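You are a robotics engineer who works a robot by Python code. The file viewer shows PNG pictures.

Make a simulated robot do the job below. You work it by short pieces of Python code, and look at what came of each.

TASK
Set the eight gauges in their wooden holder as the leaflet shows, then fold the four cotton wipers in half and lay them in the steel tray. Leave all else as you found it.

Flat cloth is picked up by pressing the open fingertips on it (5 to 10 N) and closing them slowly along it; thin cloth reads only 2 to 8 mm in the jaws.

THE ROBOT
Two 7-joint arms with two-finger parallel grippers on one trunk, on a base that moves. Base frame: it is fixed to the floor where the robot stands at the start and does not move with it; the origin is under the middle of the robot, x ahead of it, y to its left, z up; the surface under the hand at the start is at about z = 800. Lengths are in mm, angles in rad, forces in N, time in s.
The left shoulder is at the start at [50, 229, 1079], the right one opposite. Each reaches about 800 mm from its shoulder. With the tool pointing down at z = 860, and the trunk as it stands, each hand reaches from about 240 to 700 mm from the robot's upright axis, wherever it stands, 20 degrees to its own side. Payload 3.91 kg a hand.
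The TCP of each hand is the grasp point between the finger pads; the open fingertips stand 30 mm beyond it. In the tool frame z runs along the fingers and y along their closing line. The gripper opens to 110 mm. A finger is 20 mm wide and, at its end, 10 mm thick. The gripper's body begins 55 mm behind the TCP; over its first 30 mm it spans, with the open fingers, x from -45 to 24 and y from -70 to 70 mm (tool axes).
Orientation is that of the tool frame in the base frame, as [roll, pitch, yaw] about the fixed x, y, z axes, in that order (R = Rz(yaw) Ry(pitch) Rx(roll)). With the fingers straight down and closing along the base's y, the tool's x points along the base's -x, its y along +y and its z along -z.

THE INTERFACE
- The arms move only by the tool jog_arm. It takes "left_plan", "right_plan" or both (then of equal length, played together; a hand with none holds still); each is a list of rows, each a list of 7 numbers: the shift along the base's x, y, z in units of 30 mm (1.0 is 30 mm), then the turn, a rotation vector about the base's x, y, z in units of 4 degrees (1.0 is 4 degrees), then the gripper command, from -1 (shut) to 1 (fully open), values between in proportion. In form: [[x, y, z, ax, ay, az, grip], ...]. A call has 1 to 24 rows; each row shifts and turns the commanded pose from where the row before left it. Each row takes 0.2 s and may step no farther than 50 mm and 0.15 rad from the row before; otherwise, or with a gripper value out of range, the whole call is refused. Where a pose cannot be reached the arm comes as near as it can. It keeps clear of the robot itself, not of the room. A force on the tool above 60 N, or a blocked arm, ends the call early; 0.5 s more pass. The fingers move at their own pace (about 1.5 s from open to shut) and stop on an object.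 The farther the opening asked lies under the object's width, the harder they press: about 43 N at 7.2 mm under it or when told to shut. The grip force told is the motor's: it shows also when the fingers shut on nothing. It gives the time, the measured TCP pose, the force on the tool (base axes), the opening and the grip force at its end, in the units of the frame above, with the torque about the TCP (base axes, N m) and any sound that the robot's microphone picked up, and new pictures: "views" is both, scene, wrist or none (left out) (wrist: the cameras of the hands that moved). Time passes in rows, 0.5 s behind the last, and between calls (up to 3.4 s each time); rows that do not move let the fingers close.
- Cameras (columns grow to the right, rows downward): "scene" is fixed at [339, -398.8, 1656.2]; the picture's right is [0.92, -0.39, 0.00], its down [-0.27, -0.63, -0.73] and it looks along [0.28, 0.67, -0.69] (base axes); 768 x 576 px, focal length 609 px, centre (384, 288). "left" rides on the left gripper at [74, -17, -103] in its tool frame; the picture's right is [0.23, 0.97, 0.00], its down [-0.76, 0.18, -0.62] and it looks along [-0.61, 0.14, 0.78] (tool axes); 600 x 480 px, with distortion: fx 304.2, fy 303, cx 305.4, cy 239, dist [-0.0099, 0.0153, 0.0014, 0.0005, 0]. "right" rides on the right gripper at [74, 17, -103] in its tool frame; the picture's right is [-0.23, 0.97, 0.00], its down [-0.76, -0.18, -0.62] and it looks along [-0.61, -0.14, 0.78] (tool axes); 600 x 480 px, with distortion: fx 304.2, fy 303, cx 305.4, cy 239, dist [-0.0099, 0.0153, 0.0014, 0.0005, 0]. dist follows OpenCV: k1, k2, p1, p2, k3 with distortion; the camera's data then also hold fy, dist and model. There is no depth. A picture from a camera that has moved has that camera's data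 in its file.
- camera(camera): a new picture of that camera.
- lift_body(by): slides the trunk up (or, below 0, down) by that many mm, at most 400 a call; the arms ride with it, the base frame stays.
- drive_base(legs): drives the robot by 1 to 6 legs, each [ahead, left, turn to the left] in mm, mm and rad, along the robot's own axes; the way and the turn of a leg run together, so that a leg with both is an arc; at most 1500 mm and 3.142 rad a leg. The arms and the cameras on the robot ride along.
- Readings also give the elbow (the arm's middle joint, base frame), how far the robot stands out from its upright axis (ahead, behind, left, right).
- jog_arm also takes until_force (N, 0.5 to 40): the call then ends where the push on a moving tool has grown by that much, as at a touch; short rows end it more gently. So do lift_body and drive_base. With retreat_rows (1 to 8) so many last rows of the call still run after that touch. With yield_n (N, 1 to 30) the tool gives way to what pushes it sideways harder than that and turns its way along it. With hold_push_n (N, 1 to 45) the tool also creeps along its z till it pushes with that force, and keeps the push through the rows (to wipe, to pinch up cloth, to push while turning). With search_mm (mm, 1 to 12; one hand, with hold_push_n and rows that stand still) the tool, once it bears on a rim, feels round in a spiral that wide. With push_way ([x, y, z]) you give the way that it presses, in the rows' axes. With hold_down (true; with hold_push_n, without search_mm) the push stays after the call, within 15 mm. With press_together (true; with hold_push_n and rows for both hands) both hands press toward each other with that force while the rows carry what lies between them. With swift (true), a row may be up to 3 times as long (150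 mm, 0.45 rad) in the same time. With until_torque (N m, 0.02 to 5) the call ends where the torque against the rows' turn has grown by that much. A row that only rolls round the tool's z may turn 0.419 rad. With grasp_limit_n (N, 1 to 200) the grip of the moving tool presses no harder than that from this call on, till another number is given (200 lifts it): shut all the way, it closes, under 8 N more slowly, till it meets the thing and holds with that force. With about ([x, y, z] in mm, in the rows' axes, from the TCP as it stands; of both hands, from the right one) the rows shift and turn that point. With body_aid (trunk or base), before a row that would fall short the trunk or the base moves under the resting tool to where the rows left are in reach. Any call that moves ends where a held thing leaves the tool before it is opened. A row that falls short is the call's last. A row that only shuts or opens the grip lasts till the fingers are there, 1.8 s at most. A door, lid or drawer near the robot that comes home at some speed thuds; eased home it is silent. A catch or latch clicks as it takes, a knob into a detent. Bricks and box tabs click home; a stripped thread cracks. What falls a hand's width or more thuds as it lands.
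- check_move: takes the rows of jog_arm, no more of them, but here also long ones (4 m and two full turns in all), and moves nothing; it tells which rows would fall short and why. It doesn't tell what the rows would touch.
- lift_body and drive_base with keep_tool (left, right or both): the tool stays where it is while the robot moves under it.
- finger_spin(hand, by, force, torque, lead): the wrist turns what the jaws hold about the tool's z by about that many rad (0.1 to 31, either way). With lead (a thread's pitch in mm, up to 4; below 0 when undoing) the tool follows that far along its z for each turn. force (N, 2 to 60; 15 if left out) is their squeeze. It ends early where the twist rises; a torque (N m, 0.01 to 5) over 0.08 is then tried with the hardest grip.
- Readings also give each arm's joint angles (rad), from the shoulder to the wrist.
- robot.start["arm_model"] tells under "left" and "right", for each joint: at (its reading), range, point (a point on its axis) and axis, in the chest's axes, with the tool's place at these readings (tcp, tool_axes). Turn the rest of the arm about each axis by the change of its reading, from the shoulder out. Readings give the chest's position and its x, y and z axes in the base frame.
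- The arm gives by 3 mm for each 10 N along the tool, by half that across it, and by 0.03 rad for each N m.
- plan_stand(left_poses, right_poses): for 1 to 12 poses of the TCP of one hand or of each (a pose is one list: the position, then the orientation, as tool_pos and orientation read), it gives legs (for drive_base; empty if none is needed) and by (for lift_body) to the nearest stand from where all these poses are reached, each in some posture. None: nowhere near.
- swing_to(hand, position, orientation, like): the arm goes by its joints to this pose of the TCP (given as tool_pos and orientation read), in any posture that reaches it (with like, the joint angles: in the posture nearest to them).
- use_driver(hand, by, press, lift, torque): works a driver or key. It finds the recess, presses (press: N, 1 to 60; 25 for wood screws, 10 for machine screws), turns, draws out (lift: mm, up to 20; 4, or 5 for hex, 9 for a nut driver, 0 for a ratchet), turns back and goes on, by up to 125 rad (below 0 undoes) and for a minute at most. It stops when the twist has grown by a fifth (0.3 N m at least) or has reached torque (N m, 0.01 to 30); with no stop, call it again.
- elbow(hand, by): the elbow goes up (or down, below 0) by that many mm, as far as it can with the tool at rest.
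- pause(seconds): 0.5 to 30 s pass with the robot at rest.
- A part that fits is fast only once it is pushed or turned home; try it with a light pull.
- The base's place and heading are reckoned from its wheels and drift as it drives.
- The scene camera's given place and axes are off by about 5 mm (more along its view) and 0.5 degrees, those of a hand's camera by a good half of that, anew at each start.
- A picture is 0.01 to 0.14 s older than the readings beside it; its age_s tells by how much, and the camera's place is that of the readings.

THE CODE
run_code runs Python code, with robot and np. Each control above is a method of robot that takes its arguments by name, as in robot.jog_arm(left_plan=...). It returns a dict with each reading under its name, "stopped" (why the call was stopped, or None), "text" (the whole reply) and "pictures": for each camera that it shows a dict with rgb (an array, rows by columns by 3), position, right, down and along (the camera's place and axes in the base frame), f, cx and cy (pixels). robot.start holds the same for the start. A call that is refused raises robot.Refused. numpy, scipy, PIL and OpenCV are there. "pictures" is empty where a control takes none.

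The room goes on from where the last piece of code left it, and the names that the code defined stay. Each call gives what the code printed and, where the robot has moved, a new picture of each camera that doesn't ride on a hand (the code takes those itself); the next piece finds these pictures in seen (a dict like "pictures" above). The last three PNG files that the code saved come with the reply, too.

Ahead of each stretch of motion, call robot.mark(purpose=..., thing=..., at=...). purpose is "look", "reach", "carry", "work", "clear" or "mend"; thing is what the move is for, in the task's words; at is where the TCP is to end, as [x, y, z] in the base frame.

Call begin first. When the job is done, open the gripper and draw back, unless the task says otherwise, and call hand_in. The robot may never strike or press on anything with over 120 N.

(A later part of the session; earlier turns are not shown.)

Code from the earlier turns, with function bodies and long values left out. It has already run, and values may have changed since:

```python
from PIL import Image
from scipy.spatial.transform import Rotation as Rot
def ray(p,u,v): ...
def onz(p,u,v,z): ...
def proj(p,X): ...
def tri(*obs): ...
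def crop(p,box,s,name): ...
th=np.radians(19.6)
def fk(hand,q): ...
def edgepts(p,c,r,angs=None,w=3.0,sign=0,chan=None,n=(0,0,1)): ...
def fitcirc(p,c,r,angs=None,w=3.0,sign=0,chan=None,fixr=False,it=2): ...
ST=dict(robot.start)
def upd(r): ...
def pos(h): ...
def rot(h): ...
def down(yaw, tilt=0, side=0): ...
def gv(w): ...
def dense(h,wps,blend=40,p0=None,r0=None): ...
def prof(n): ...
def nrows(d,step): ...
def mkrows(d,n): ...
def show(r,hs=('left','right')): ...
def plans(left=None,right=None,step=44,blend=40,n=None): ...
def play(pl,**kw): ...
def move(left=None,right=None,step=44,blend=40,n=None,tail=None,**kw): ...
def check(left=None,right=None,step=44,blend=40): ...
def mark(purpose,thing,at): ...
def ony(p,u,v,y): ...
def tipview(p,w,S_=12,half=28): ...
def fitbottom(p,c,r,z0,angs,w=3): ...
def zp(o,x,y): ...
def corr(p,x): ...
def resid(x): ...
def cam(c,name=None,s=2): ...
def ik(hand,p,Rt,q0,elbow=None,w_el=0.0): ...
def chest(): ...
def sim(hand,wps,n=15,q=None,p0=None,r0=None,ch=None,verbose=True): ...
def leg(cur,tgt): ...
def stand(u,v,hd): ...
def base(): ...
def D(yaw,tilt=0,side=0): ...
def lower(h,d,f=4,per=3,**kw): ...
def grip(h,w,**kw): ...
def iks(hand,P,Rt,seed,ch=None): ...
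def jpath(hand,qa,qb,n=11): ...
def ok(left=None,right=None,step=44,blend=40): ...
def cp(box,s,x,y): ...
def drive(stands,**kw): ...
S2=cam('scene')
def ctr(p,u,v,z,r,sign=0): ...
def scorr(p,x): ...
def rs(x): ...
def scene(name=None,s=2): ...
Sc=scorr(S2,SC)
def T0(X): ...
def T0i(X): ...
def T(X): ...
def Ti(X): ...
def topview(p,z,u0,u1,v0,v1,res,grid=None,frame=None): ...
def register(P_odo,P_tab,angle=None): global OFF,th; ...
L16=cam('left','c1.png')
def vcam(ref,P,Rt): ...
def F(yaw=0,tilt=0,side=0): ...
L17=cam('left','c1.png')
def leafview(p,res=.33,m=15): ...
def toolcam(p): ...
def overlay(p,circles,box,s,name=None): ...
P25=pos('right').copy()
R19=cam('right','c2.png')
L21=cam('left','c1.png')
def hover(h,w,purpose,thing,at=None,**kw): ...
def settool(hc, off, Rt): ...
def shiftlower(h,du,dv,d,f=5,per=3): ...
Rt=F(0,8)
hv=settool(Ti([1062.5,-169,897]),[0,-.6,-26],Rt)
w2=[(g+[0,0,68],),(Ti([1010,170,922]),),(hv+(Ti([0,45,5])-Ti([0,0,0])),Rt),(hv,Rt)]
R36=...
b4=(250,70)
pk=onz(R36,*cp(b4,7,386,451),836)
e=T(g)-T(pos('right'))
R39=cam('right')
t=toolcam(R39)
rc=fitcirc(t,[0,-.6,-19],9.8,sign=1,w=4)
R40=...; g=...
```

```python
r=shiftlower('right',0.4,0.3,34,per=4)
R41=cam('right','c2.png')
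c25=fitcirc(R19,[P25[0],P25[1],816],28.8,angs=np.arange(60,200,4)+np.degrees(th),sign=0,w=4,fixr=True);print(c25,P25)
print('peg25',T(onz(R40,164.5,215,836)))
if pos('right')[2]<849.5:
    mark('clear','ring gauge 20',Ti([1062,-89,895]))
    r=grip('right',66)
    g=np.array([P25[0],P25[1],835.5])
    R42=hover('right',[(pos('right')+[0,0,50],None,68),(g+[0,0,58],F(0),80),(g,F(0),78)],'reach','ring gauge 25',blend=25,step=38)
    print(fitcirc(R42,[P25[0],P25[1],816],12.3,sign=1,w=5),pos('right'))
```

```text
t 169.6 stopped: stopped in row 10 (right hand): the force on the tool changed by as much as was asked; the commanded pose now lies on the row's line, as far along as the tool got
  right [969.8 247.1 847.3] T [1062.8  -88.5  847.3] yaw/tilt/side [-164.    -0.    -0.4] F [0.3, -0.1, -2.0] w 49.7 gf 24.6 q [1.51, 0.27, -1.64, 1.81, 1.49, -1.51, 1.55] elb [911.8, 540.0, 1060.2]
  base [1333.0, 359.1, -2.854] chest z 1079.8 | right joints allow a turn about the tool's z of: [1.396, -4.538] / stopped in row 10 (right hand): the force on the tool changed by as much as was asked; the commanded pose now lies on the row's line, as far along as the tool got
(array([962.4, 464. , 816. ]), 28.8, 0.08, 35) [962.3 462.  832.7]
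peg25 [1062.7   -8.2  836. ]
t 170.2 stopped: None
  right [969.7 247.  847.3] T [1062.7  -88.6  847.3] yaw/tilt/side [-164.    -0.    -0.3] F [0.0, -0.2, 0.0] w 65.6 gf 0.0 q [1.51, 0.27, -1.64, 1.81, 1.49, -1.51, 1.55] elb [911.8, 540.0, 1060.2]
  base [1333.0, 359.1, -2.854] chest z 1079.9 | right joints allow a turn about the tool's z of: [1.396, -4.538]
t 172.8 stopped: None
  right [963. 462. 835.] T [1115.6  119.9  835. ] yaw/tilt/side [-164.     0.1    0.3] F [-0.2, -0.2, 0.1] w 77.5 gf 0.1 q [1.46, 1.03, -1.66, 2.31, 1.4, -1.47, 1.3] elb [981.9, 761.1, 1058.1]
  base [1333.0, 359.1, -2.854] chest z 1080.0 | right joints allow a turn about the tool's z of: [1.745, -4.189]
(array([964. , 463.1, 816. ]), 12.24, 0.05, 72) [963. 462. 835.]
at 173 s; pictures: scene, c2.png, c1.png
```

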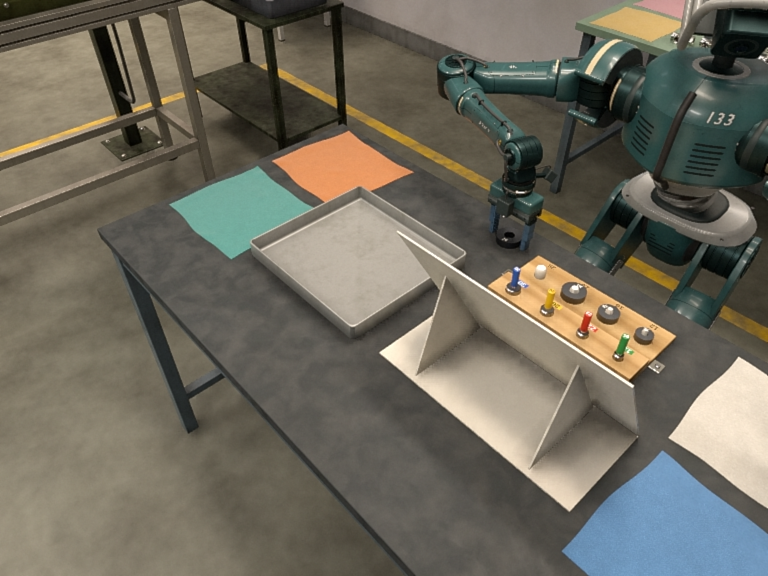

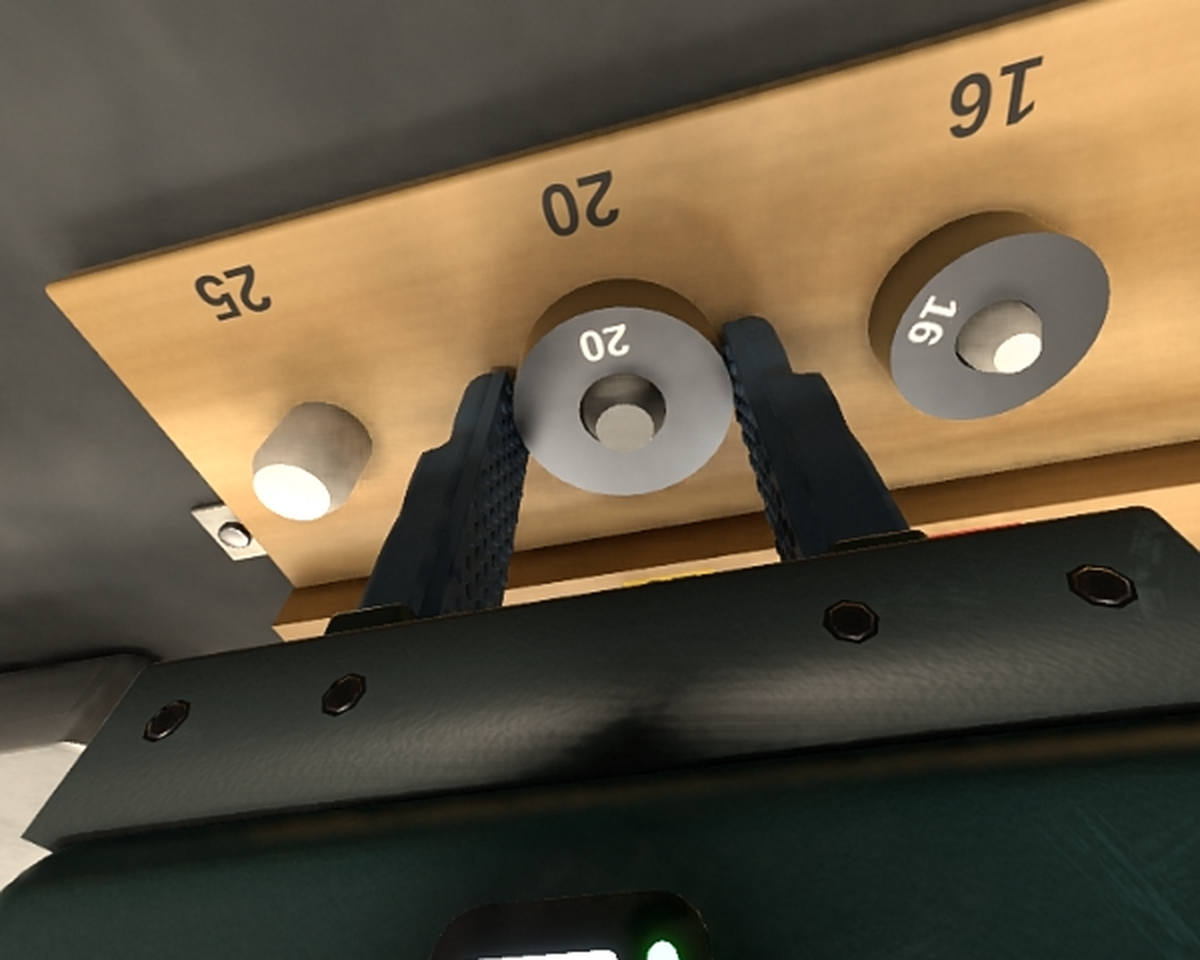

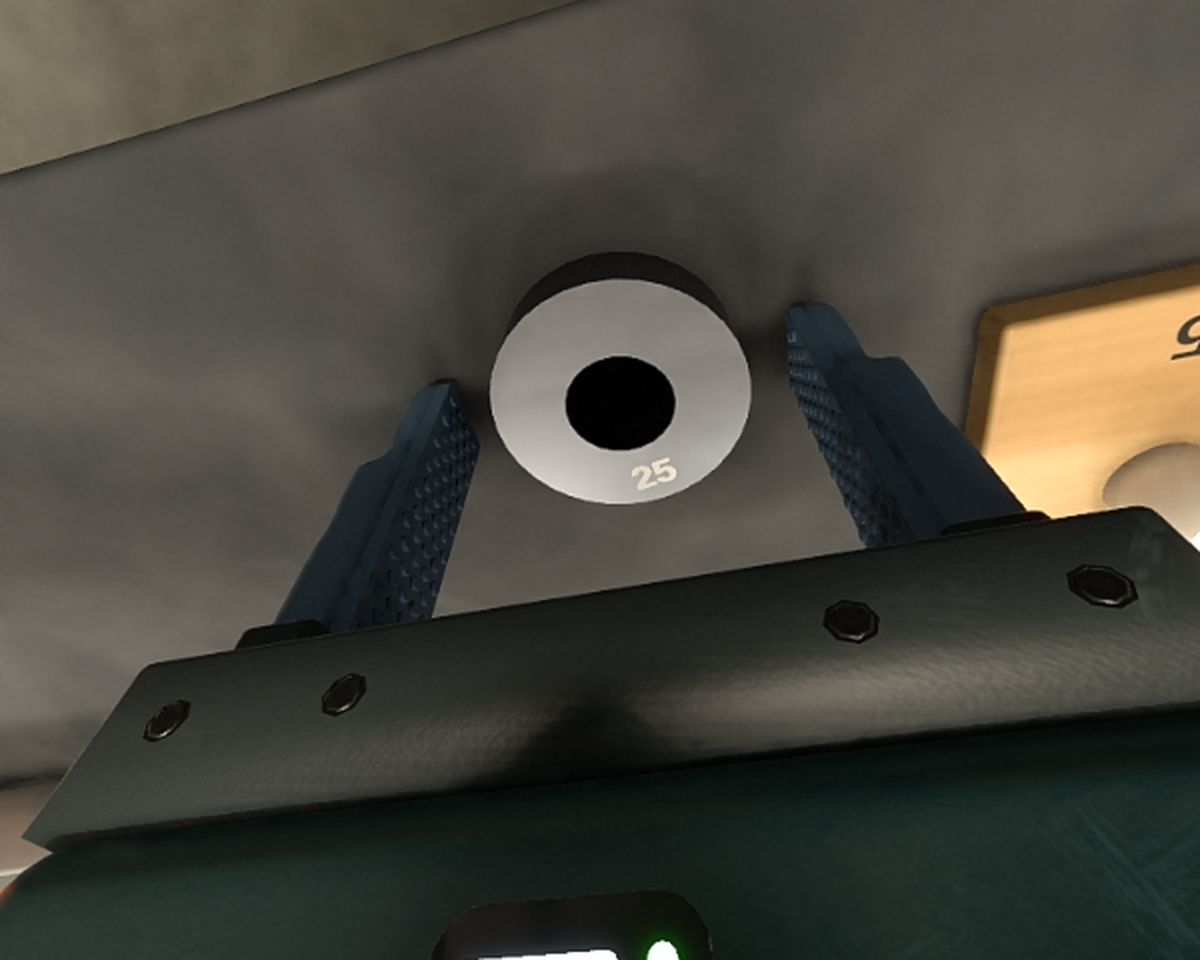

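```python
r=grip('right',0)
R43=cam('right');t=toolcam(R43);rc=fitcirc(t,[0,-.6,-19.3],12.3,sign=1,w=4);print(rc)
if 55<ST['right_grip_width']<59:
    g=settool(Ti([1062.6,-7.4,836]),[rc[0][0],rc[0][1],-38],F(0))
    R44=hover('right',[(pos('right')+[0,0,56],),(g+[0,0,20],F(0)),(g,F(0))],'carry','ring gauge 25',g-[0,0,28],blend=22,step=32)
    print(T(g)-T(pos('right')))
    overlay(R44,[(Ti([1062.6,-7.4,836]),8.9)],(250,130,370,250),8,'c2.png')
```

```text
t 174.0 stopped: None
  right [962.9 462.2 836. ] T [1115.6  120.1  836. ] yaw/tilt/side [-164.1    0.1    0.2] F [-0.1, 0.1, 0.2] w 56.7 gf 29.1 q [1.46, 1.03, -1.66, 2.31, 1.4, -1.47, 1.3] elb [981.9, 761.1, 1058.1]
  base [1333.0, 359.1, -2.854] chest z 1080.0 | right joints allow a turn about the tool's z of: [1.745, -4.189]
(array([ -1.9,  -0.6, -19.3]), 12.18, 0.05, 72)
t 176.2 stopped: None
  right [944.7 323.7 873.8] T [1059.8   -8.   873.8] yaw/tilt/side [-164.1   -0.1    0.1] F [-0.2, -0.1, -2.8] w 56.7 gf 28.3 q [1.54, 0.54, -1.59, 1.99, 1.54, -1.55, 1.45] elb [915.9, 622.9, 1070.1]
  base [1333.0, 359.1, -2.854] chest z 1078.6 | right joints allow a turn about the tool's z of: [1.571, -4.363]
[ 0.9 -0.   0.2]
at 176 s; pictures: scene, c1.png, c2.png
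```

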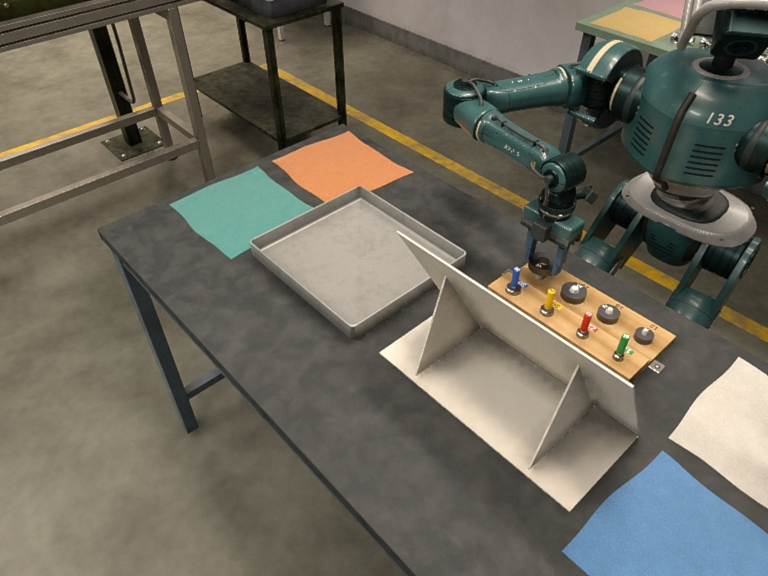

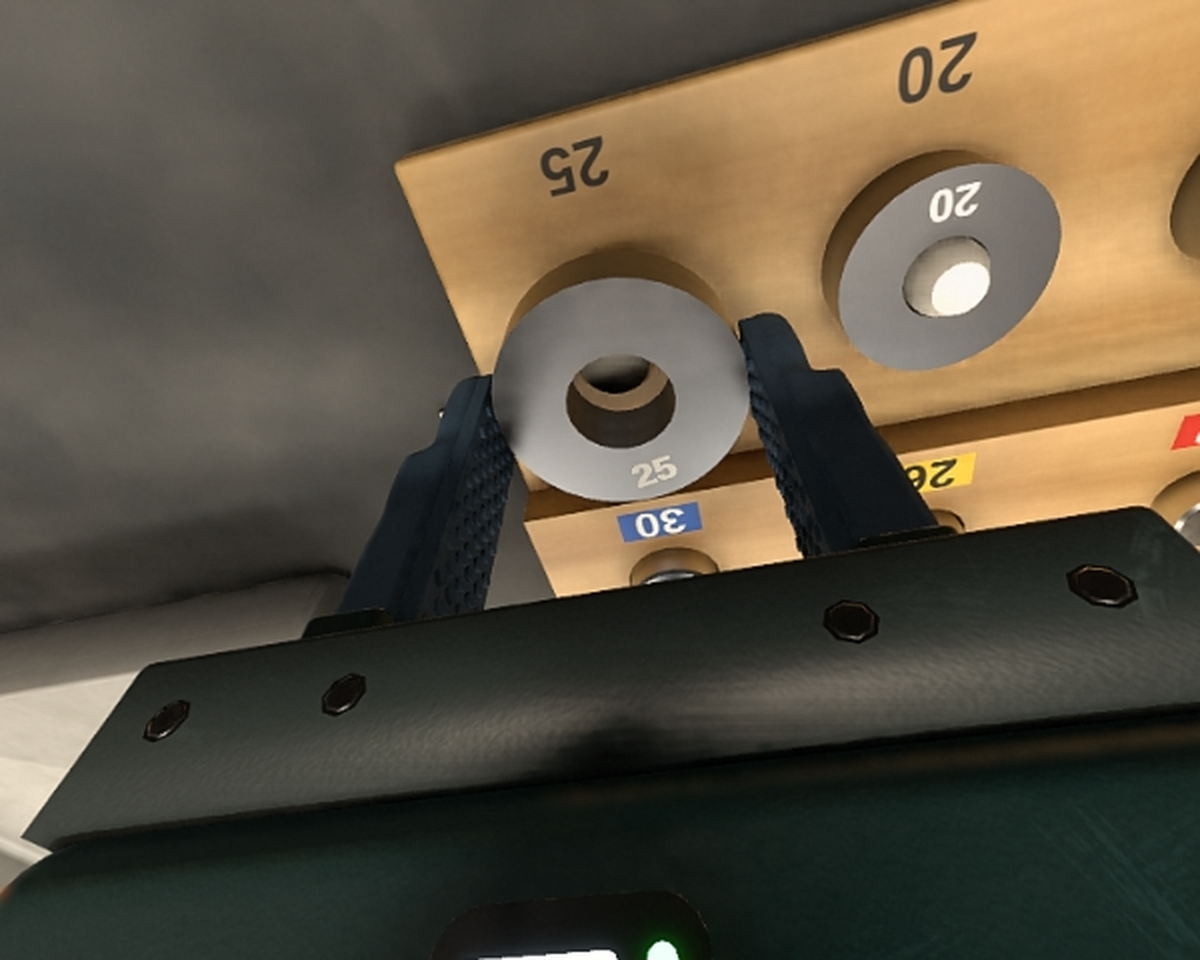

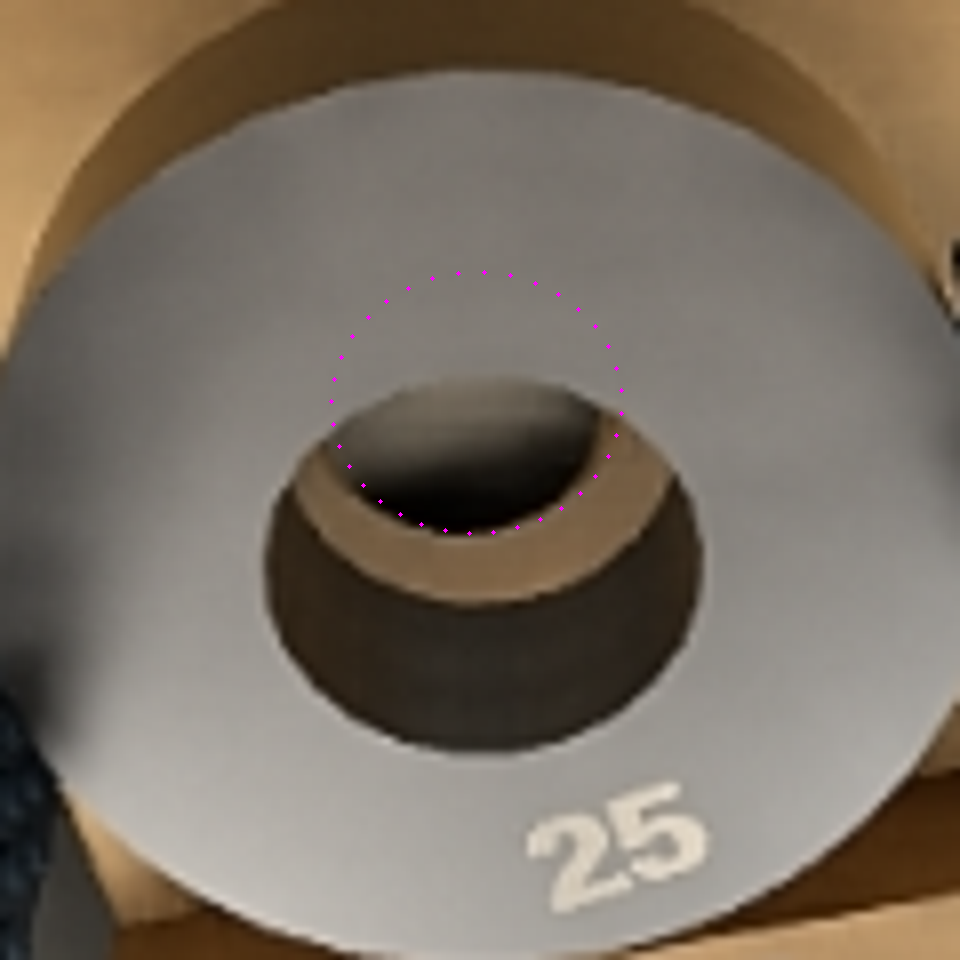

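```python
r=shiftlower('right',0.8,0.6,34,per=4)
if pos('right')[2]<850:
    mark('clear','ring gauge 25',Ti([1061,-7,900]))
    r=grip('right',72)
R45=cam('right','c1.png')
print('wheel',[T0(onz(Sc,182,330,z)) for z in (0,40,80)],[T0(onz(Sc,190,342,z)) for z in (0,)])
ims=[topview(p,804,560,1220,-760,-300,1.1,50) for p in (L21,L17,L16)]
Image.fromarray(np.hstack(ims)).save('c2.png')
crop(S2,(130,280,250,440),6,'c3.png')
```

```text
t 178.7 stopped: stopped in row 10 (right hand): the force on the tool changed by as much as was asked; the commanded pose now lies on the row's line, as far along as the tool got
  right [945.2 324.7 847.8] T [1060.6   -7.2  847.8] yaw/tilt/side [-164.1   -0.2    0.2] F [-0.2, -0.1, -2.2] w 56.7 gf 28.7 q [1.49, 0.54, -1.62, 1.98, 1.48, -1.52, 1.45] elb [916.9, 623.8, 1056.0]
  base [1333.0, 359.1, -2.854] chest z 1078.5 | right joints allow a turn about the tool's z of: [1.571, -4.363] / stopped in row 10 (right hand): the force on the tool changed by as much as was asked; the commanded pose now lies on the row's line, as far along as the tool got
t 179.2 stopped: None
  right [945.1 324.7 847.9] T [1060.5   -7.1  847.9] yaw/tilt/side [-164.1   -0.1    0.2] F [-0.1, 0.0, 0.1] w 71.6 gf 0.1 q [1.49, 0.54, -1.62, 1.98, 1.48, -1.52, 1.45] elb [916.9, 623.8, 1056.0]
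  base [1333.0, 359.1, -2.854] chest z 1078.6 | right joints allow a turn about the tool's z of: [1.571, -4.363]
wheel [array([ 676.2, 1165.7,    0. ]), array([ 664.3, 1125.7,   40. ]), array([ 652.4, 1085.7,   80. ])] [array([ 668.1, 1092. ,    0. ])]
at 179 s; pictures: scene, c1.png, c2.png, c3.png
```

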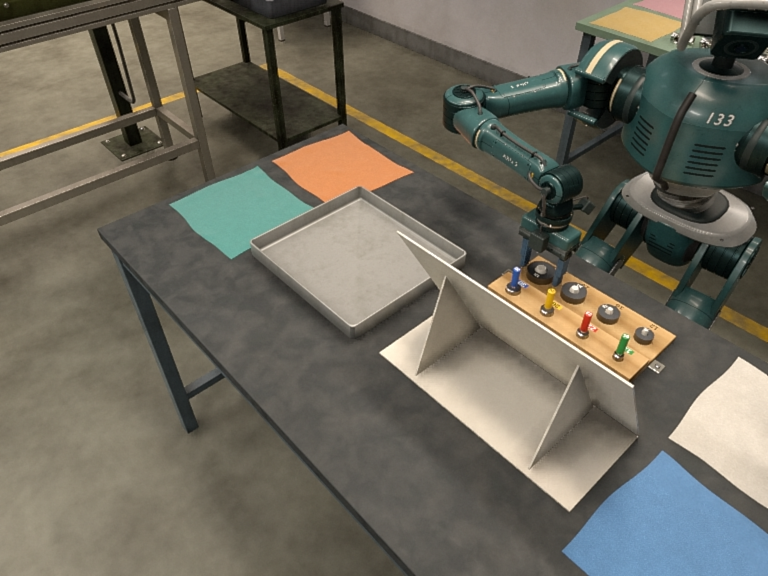

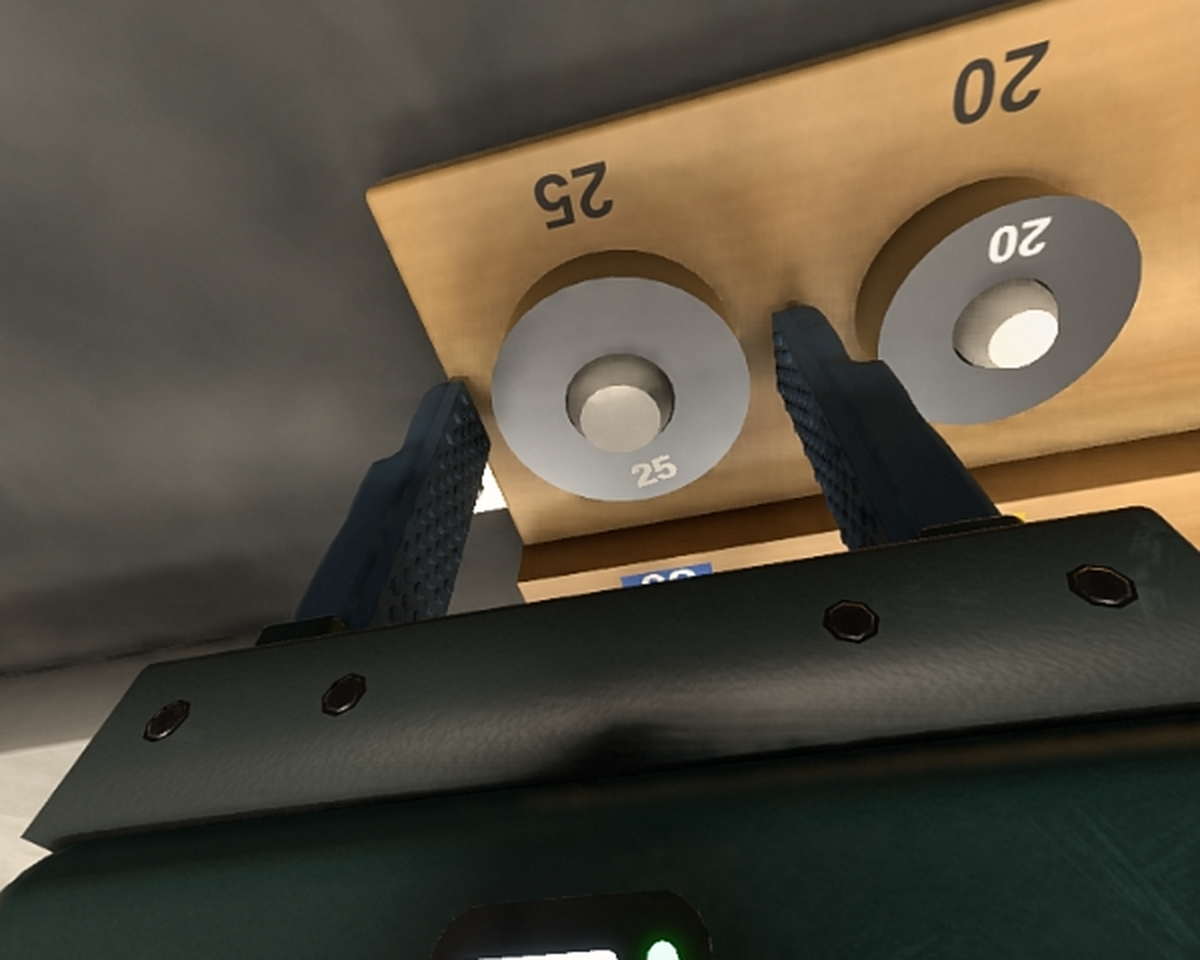

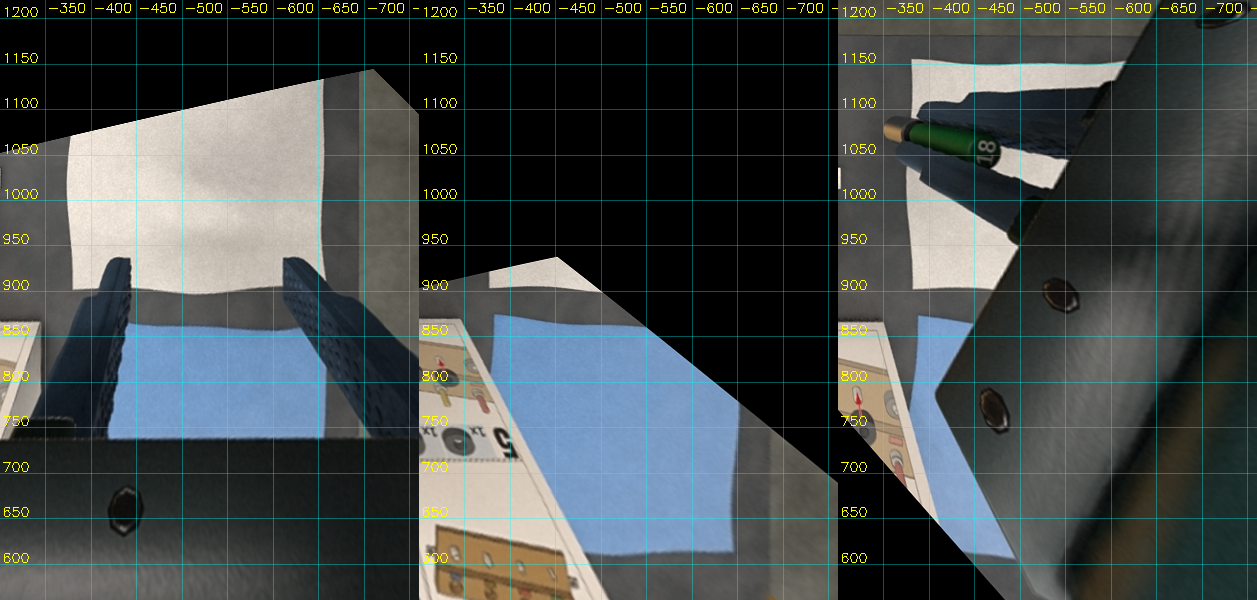

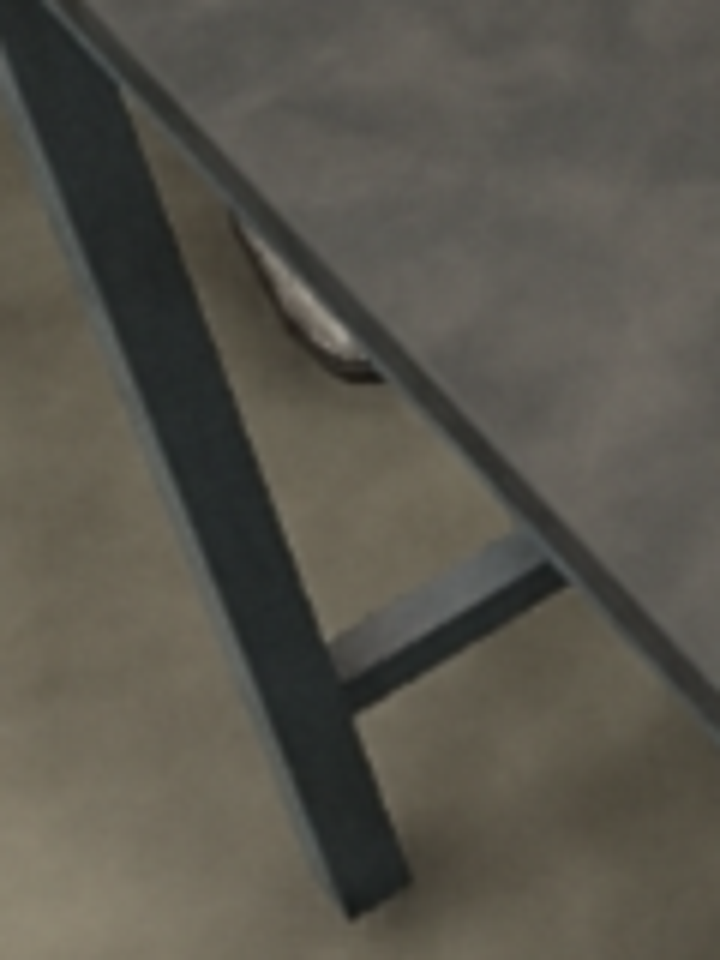

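```python
def G(h,tilt=0,yaw=0):
    # fingers close along the bench's depth; cameras outside; tilt>0: fingertips lean away from the robot
    ax=Ti([0,-1,0])-Ti([0,0,0])
    return Rot.from_rotvec(-ax*np.radians(tilt))*F((-90 if h=='left' else 90)+yaw)
def tipto(h,tip,tilt=0):
    Rt=G(h,tilt);return Ti(tip)-Rt.apply([0,0,30]),Rt
def chat(u,v,z=1079): return Ti([u,v,z]),Rot.from_euler('z',th+np.pi)
print(T(Ti([0,0,0])+G('left',30).apply([0,0,100])))
def trial(ch,seq,q):
    for h in('left','right'):
        qq=np.array(q[h],float)
        for name,tl,tr,tilt in seq:
            P,Rt=tipto(h,tl if h=='left' else tr,tilt)
            qq,e,el=iks(h,P,Rt,qq,ch)
            print(h,name,np.round(qq,2).tolist(),round(e,1))
q={'left':[1.65,.67,-1.52,1.7,1.64,-1.66,-.5],'right':[1.65,.2,-1.52,1.7,1.64,-1.66,-.2]}
trial(chat(1440,-400),[('pinch',[1027,-621,803],[1027,-411,803],0),('lift',[1027,-621,1000],[1027,-411,1000],0)],q)
trial(chat(1400,400),[('carry',[987,187,1000],[987,397,1000],0),('far0',[690,187,930],[690,397,930],45),('far1',[790,187,818],[790,397,818],30),('near0',[810,187,930],[810,397,930],20),('near1',[910,187,818],[910,397,818],30),('orange',[1030,505,803],[1030,715,803],0)],q)
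print('wall',T(onz(L21,520,330,0)))
```

```text
[-50.   -0.  -86.6]
left pinch [1.47, 0.95, -1.63, 1.98, 1.46, -1.46, -0.53] 0.0
left lift [1.82, 0.9, -1.42, 1.89, 1.84, -1.84, -0.53] 0.0
right pinch [1.48, 0.24, -1.64, 1.67, 1.47, -1.49, -0.13] 0.0
right lift [1.79, 0.21, -1.39, 1.58, 1.79, -1.79, -0.15] 0.0
left carry [1.81, 0.88, -1.41, 1.89, 1.83, -1.85, -0.51] 0.0
left far0 [1.6, 0.62, -1.6, 1.33, 1.02, -1.0, -0.69] 0.0
left far1 [1.49, 0.74, -1.67, 1.59, 1.07, -1.09, -0.57] 0.0
left near0 [1.68, 0.71, -1.56, 1.53, 1.4, -1.42, -0.75] 0.0
left near1 [1.43, 0.98, -1.65, 2.1, 0.9, -1.25, -0.31] 0.0
left orange [1.37, -0.04, -1.55, 1.54, 1.37, -1.6, 0.01] 0.0
right carry [1.79, 0.23, -1.39, 1.6, 1.8, -1.79, -0.16] 0.0
right far0 [1.68, 0.05, -1.77, 0.99, 1.07, -1.06, -0.42] 0.0
right far1 [1.58, 0.14, -1.82, 1.29, 1.13, -1.16, -0.26] 0.0
right near0 [1.74, 0.14, -1.64, 1.22, 1.43, -1.42, -0.47] 0.0
right near1 [1.56, 0.26, -1.78, 1.8, 0.97, -1.39, 0.09] 0.0
right orange [1.58, 1.28, -1.77, 2.11, 1.47, -1.4, -0.74] 0.0
wall [ -169.6 -2114.8     0. ]
at 179 s; pictures: none, as the robot has not moved
```

```python
p=T(pos('right'))
wl=[(Ti([1030,-302,975]),G('left'),60)]
wr=[(Ti([p[0],p[1],915]),None,72),(Ti([1030,-92,975]),G('right'),60)]
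if ok(wl,wr):
    mark('clear','ring gauge 25',wr[-1][0])
    r=move(wl,wr)
    mark('reach','white cotton wiper',Ti([1027,-411,975]))
    r=drive([(1440,-400,-180)])
La=cam('left','c1.png');Ra=cam('right','c2.png')
Image.fromarray(np.hstack([topview(p,804,560,1220,-760,-200,.9,50) for p in (La,Ra)])).save('c3.png')
```

```text
t 182.9 stopped: None
  left [997.2  32.8 974.9] T [1029.9 -302.1  974.9] yaw/tilt/side [106.1  -0.   -0. ] F [0.3, -0.3, 0.7] w 59.4 gf 0.0 q [1.67, 0.92, -1.4, 1.95, 1.72, -1.77, -0.52] elb [1222.1, -157.0, 1102.1]
  right [939.1 235.1 975.9] T [1030.   -91.6  975.9] yaw/tilt/side [-73.8  -0.   -0.1] F [-0.2, 0.1, -0.1] w 59.7 gf 0.0 q [1.68, 0.24, -1.42, 1.66, 1.69, -1.74, -0.13] elb [914.0, 529.9, 1113.9]
  base [1333.0, 359.1, -2.854] chest z 1078.6 | left joints allow a turn about the tool's z of: [2.443, -3.491] / right joints allow a turn about the tool's z of: [3.142, -2.793]
[[4.04, 318.77, -0.01]]
t 186.4 stopped: None
  left [1076.5 -271.3  974.7] T [1022.2 -616.2  974.7] yaw/tilt/side [105.4  -0.    0. ] F [0.4, -0.2, 0.6] w 59.4 gf 0.1 q [1.67, 0.92, -1.4, 1.95, 1.72, -1.77, -0.52] elb [1298.0, -464.2, 1102.0]
  right [1021.3  -67.6  975.9] T [1025.4 -405.2  975.9] yaw/tilt/side [-74.8  -0.    0. ] F [0.0, 0.1, -0.1] w 59.7 gf 0.0 q [1.68, 0.24, -1.42, 1.66, 1.69, -1.74, -0.13] elb [1000.0, 228.2, 1114.0]
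  base [1418.0, 51.9, -2.868] chest z 1078.6 | 
base T [1439.6 -399.9] -180.35927833946522 [470.0, 300.0, 530.0, 340.0]
at 186 s; pictures: scene, c1.png, c2.png, c3.png
```

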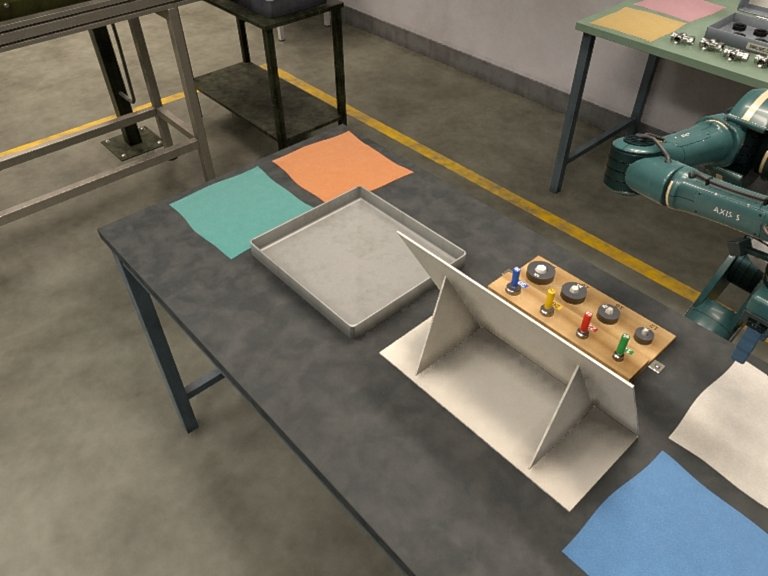

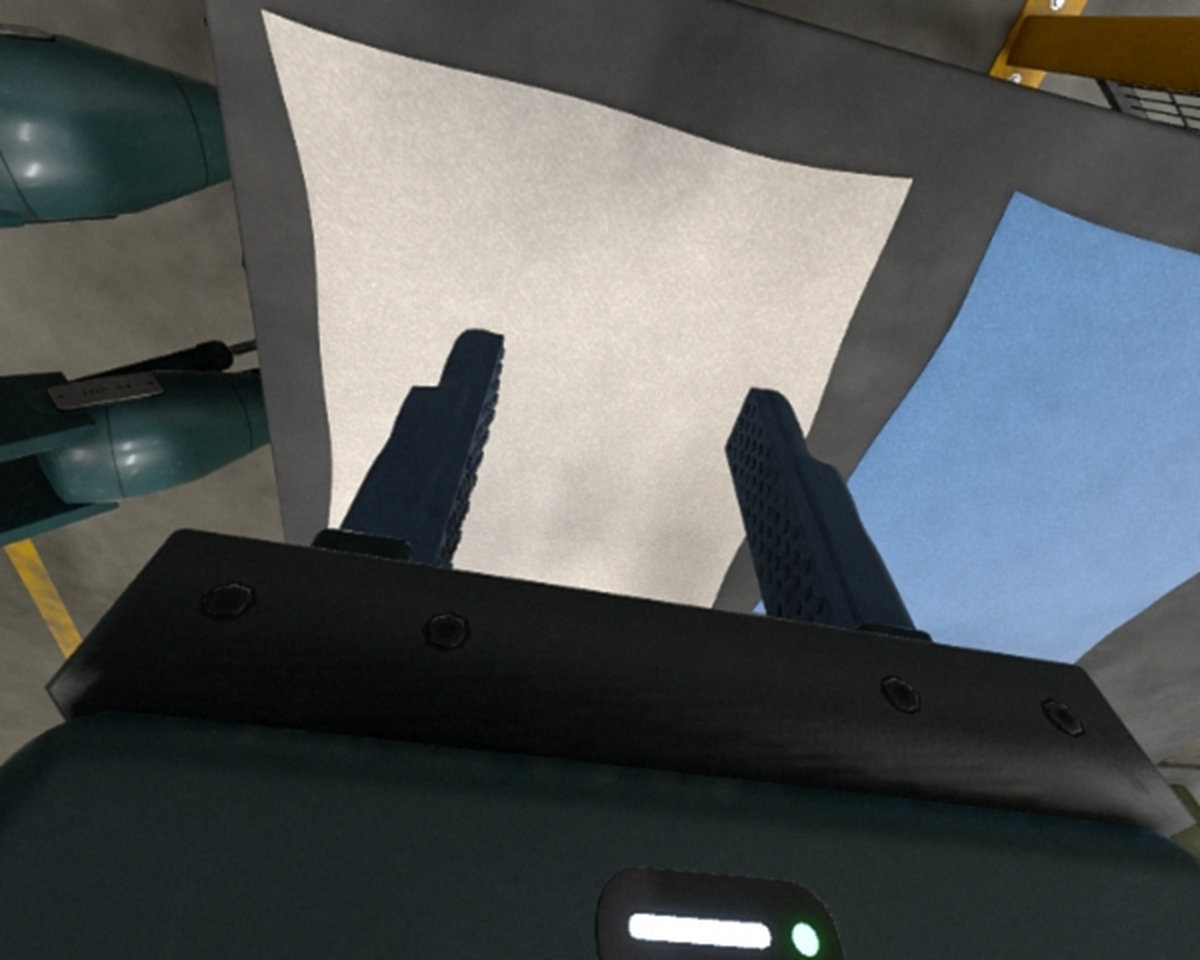

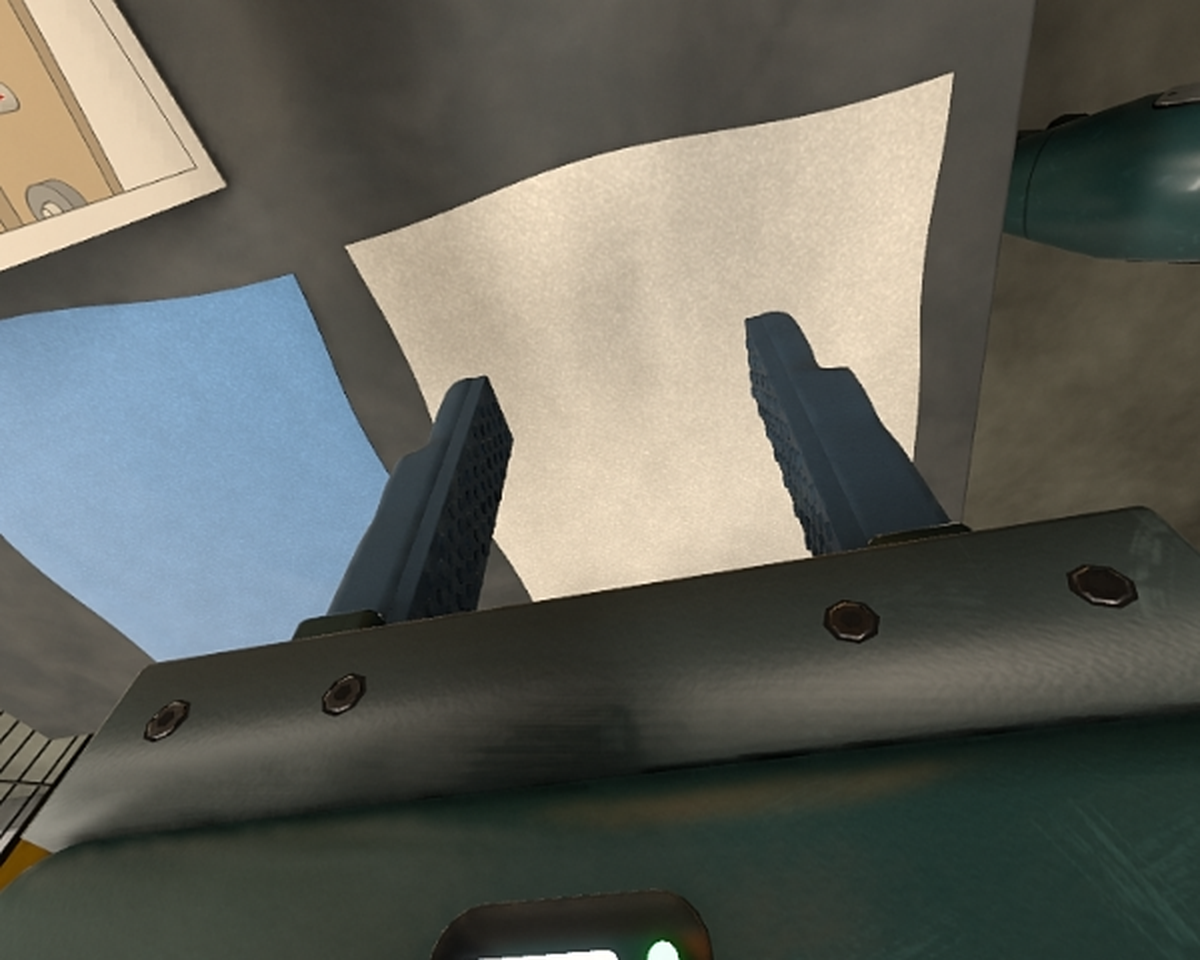

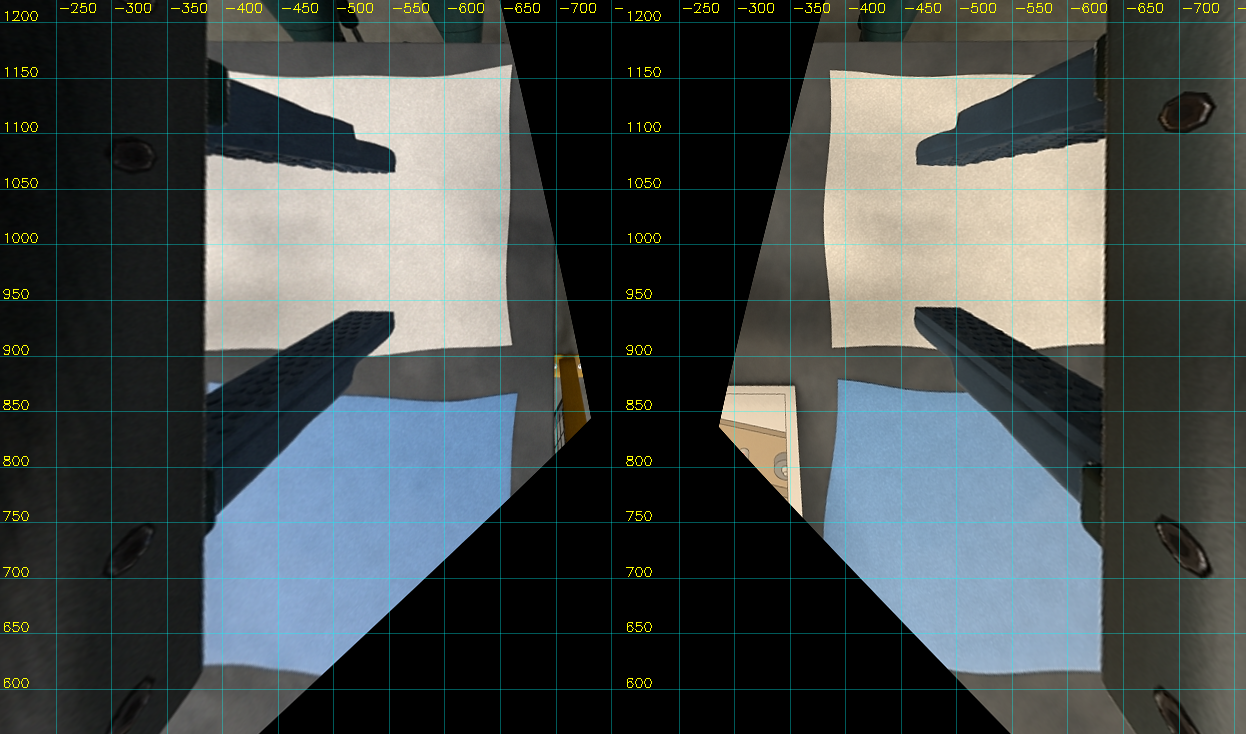

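```python
def pinch(pl_,pr_,w=56,z=839,via=None):
    wl=(via['left'] if via else [])+[(Ti([*pl_,z+25]),G('left'),w),(Ti([*pl_,z]),G('left'),w)]
    wr=(via['right'] if via else [])+[(Ti([*pr_,z+25]),G('right'),w),(Ti([*pr_,z]),G('right'),w)]
    if not ok(wl,wr): return None
    r=move(wl,wr,step=36,blend=30)
    if r['stopped']: return None
    rows=[[0]*6+[gv(w)]]*5+[[0]*6+[gv(x)] for x in np.linspace(w,0,10)[1:]]+[[0]*6+[-1]]*2
    return play({'left_plan':rows,'right_plan':rows},hold_push_n=7)
mark('reach','white cotton wiper',Ti([1032,-417,834]))
r=pinch((1032,-625),(1032,-417))
Lb=cam('left','c1.png');Rb=cam('right','c2.png')
```

```text
t 187.9 stopped: None
  left [1088.6 -277.2  838.3] T [1032.2 -625.3  838.3] yaw/tilt/side [106.   -0.1  -0.1] F [0.2, -0.2, 0.7] w 56.4 gf 0.1 q [1.42, 0.98, -1.56, 2.02, 1.45, -1.51, -0.52] elb [1316.0, -471.1, 1050.0]
  right [1030.7  -77.1  838.3] T [1031.8 -416.9  838.3] yaw/tilt/side [-73.8  -0.    0.1] F [-0.2, 0.0, -0.2] w 56.7 gf 0.0 q [1.46, 0.22, -1.6, 1.68, 1.46, -1.52, -0.12] elb [1001.0, 221.8, 1043.9]
  base [1418.1, 51.6, -2.868] chest z 1078.2 | left joints allow a turn about the tool's z of: [2.443, -3.491] / right joints allow a turn about the tool's z of: [3.142, -2.793]
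t 193.4 stopped: None
  left [1088.5 -277.   834.9] T [1032.1 -625.   834.9] yaw/tilt/side [106.2   0.1   0.2] F [1.3, -1.6, 8.8] w 2.4 gf 26.2 q [1.4, 0.98, -1.55, 2.02, 1.44, -1.5, -0.52] elb [1317.1, -471.0, 1047.1]
  right [1031.5  -77.6  832.1] T [1032.4 -417.6  832.1] yaw/tilt/side [-73.9   0.2  -0.3] F [1.8, -0.1, 7.9] w 2.4 gf 26.4 q [1.45, 0.22, -1.61, 1.68, 1.44, -1.52, -0.12] elb [1001.0, 221.9, 1040.0]
  base [1418.1, 51.6, -2.868] chest z 1078.0 | left joints allow a turn about the tool's z of: [2.443, -3.491] / right joints allow a turn about the tool's z of: [3.142, -2.793]
at 193 s; pictures: scene, c1.png, c2.png
```

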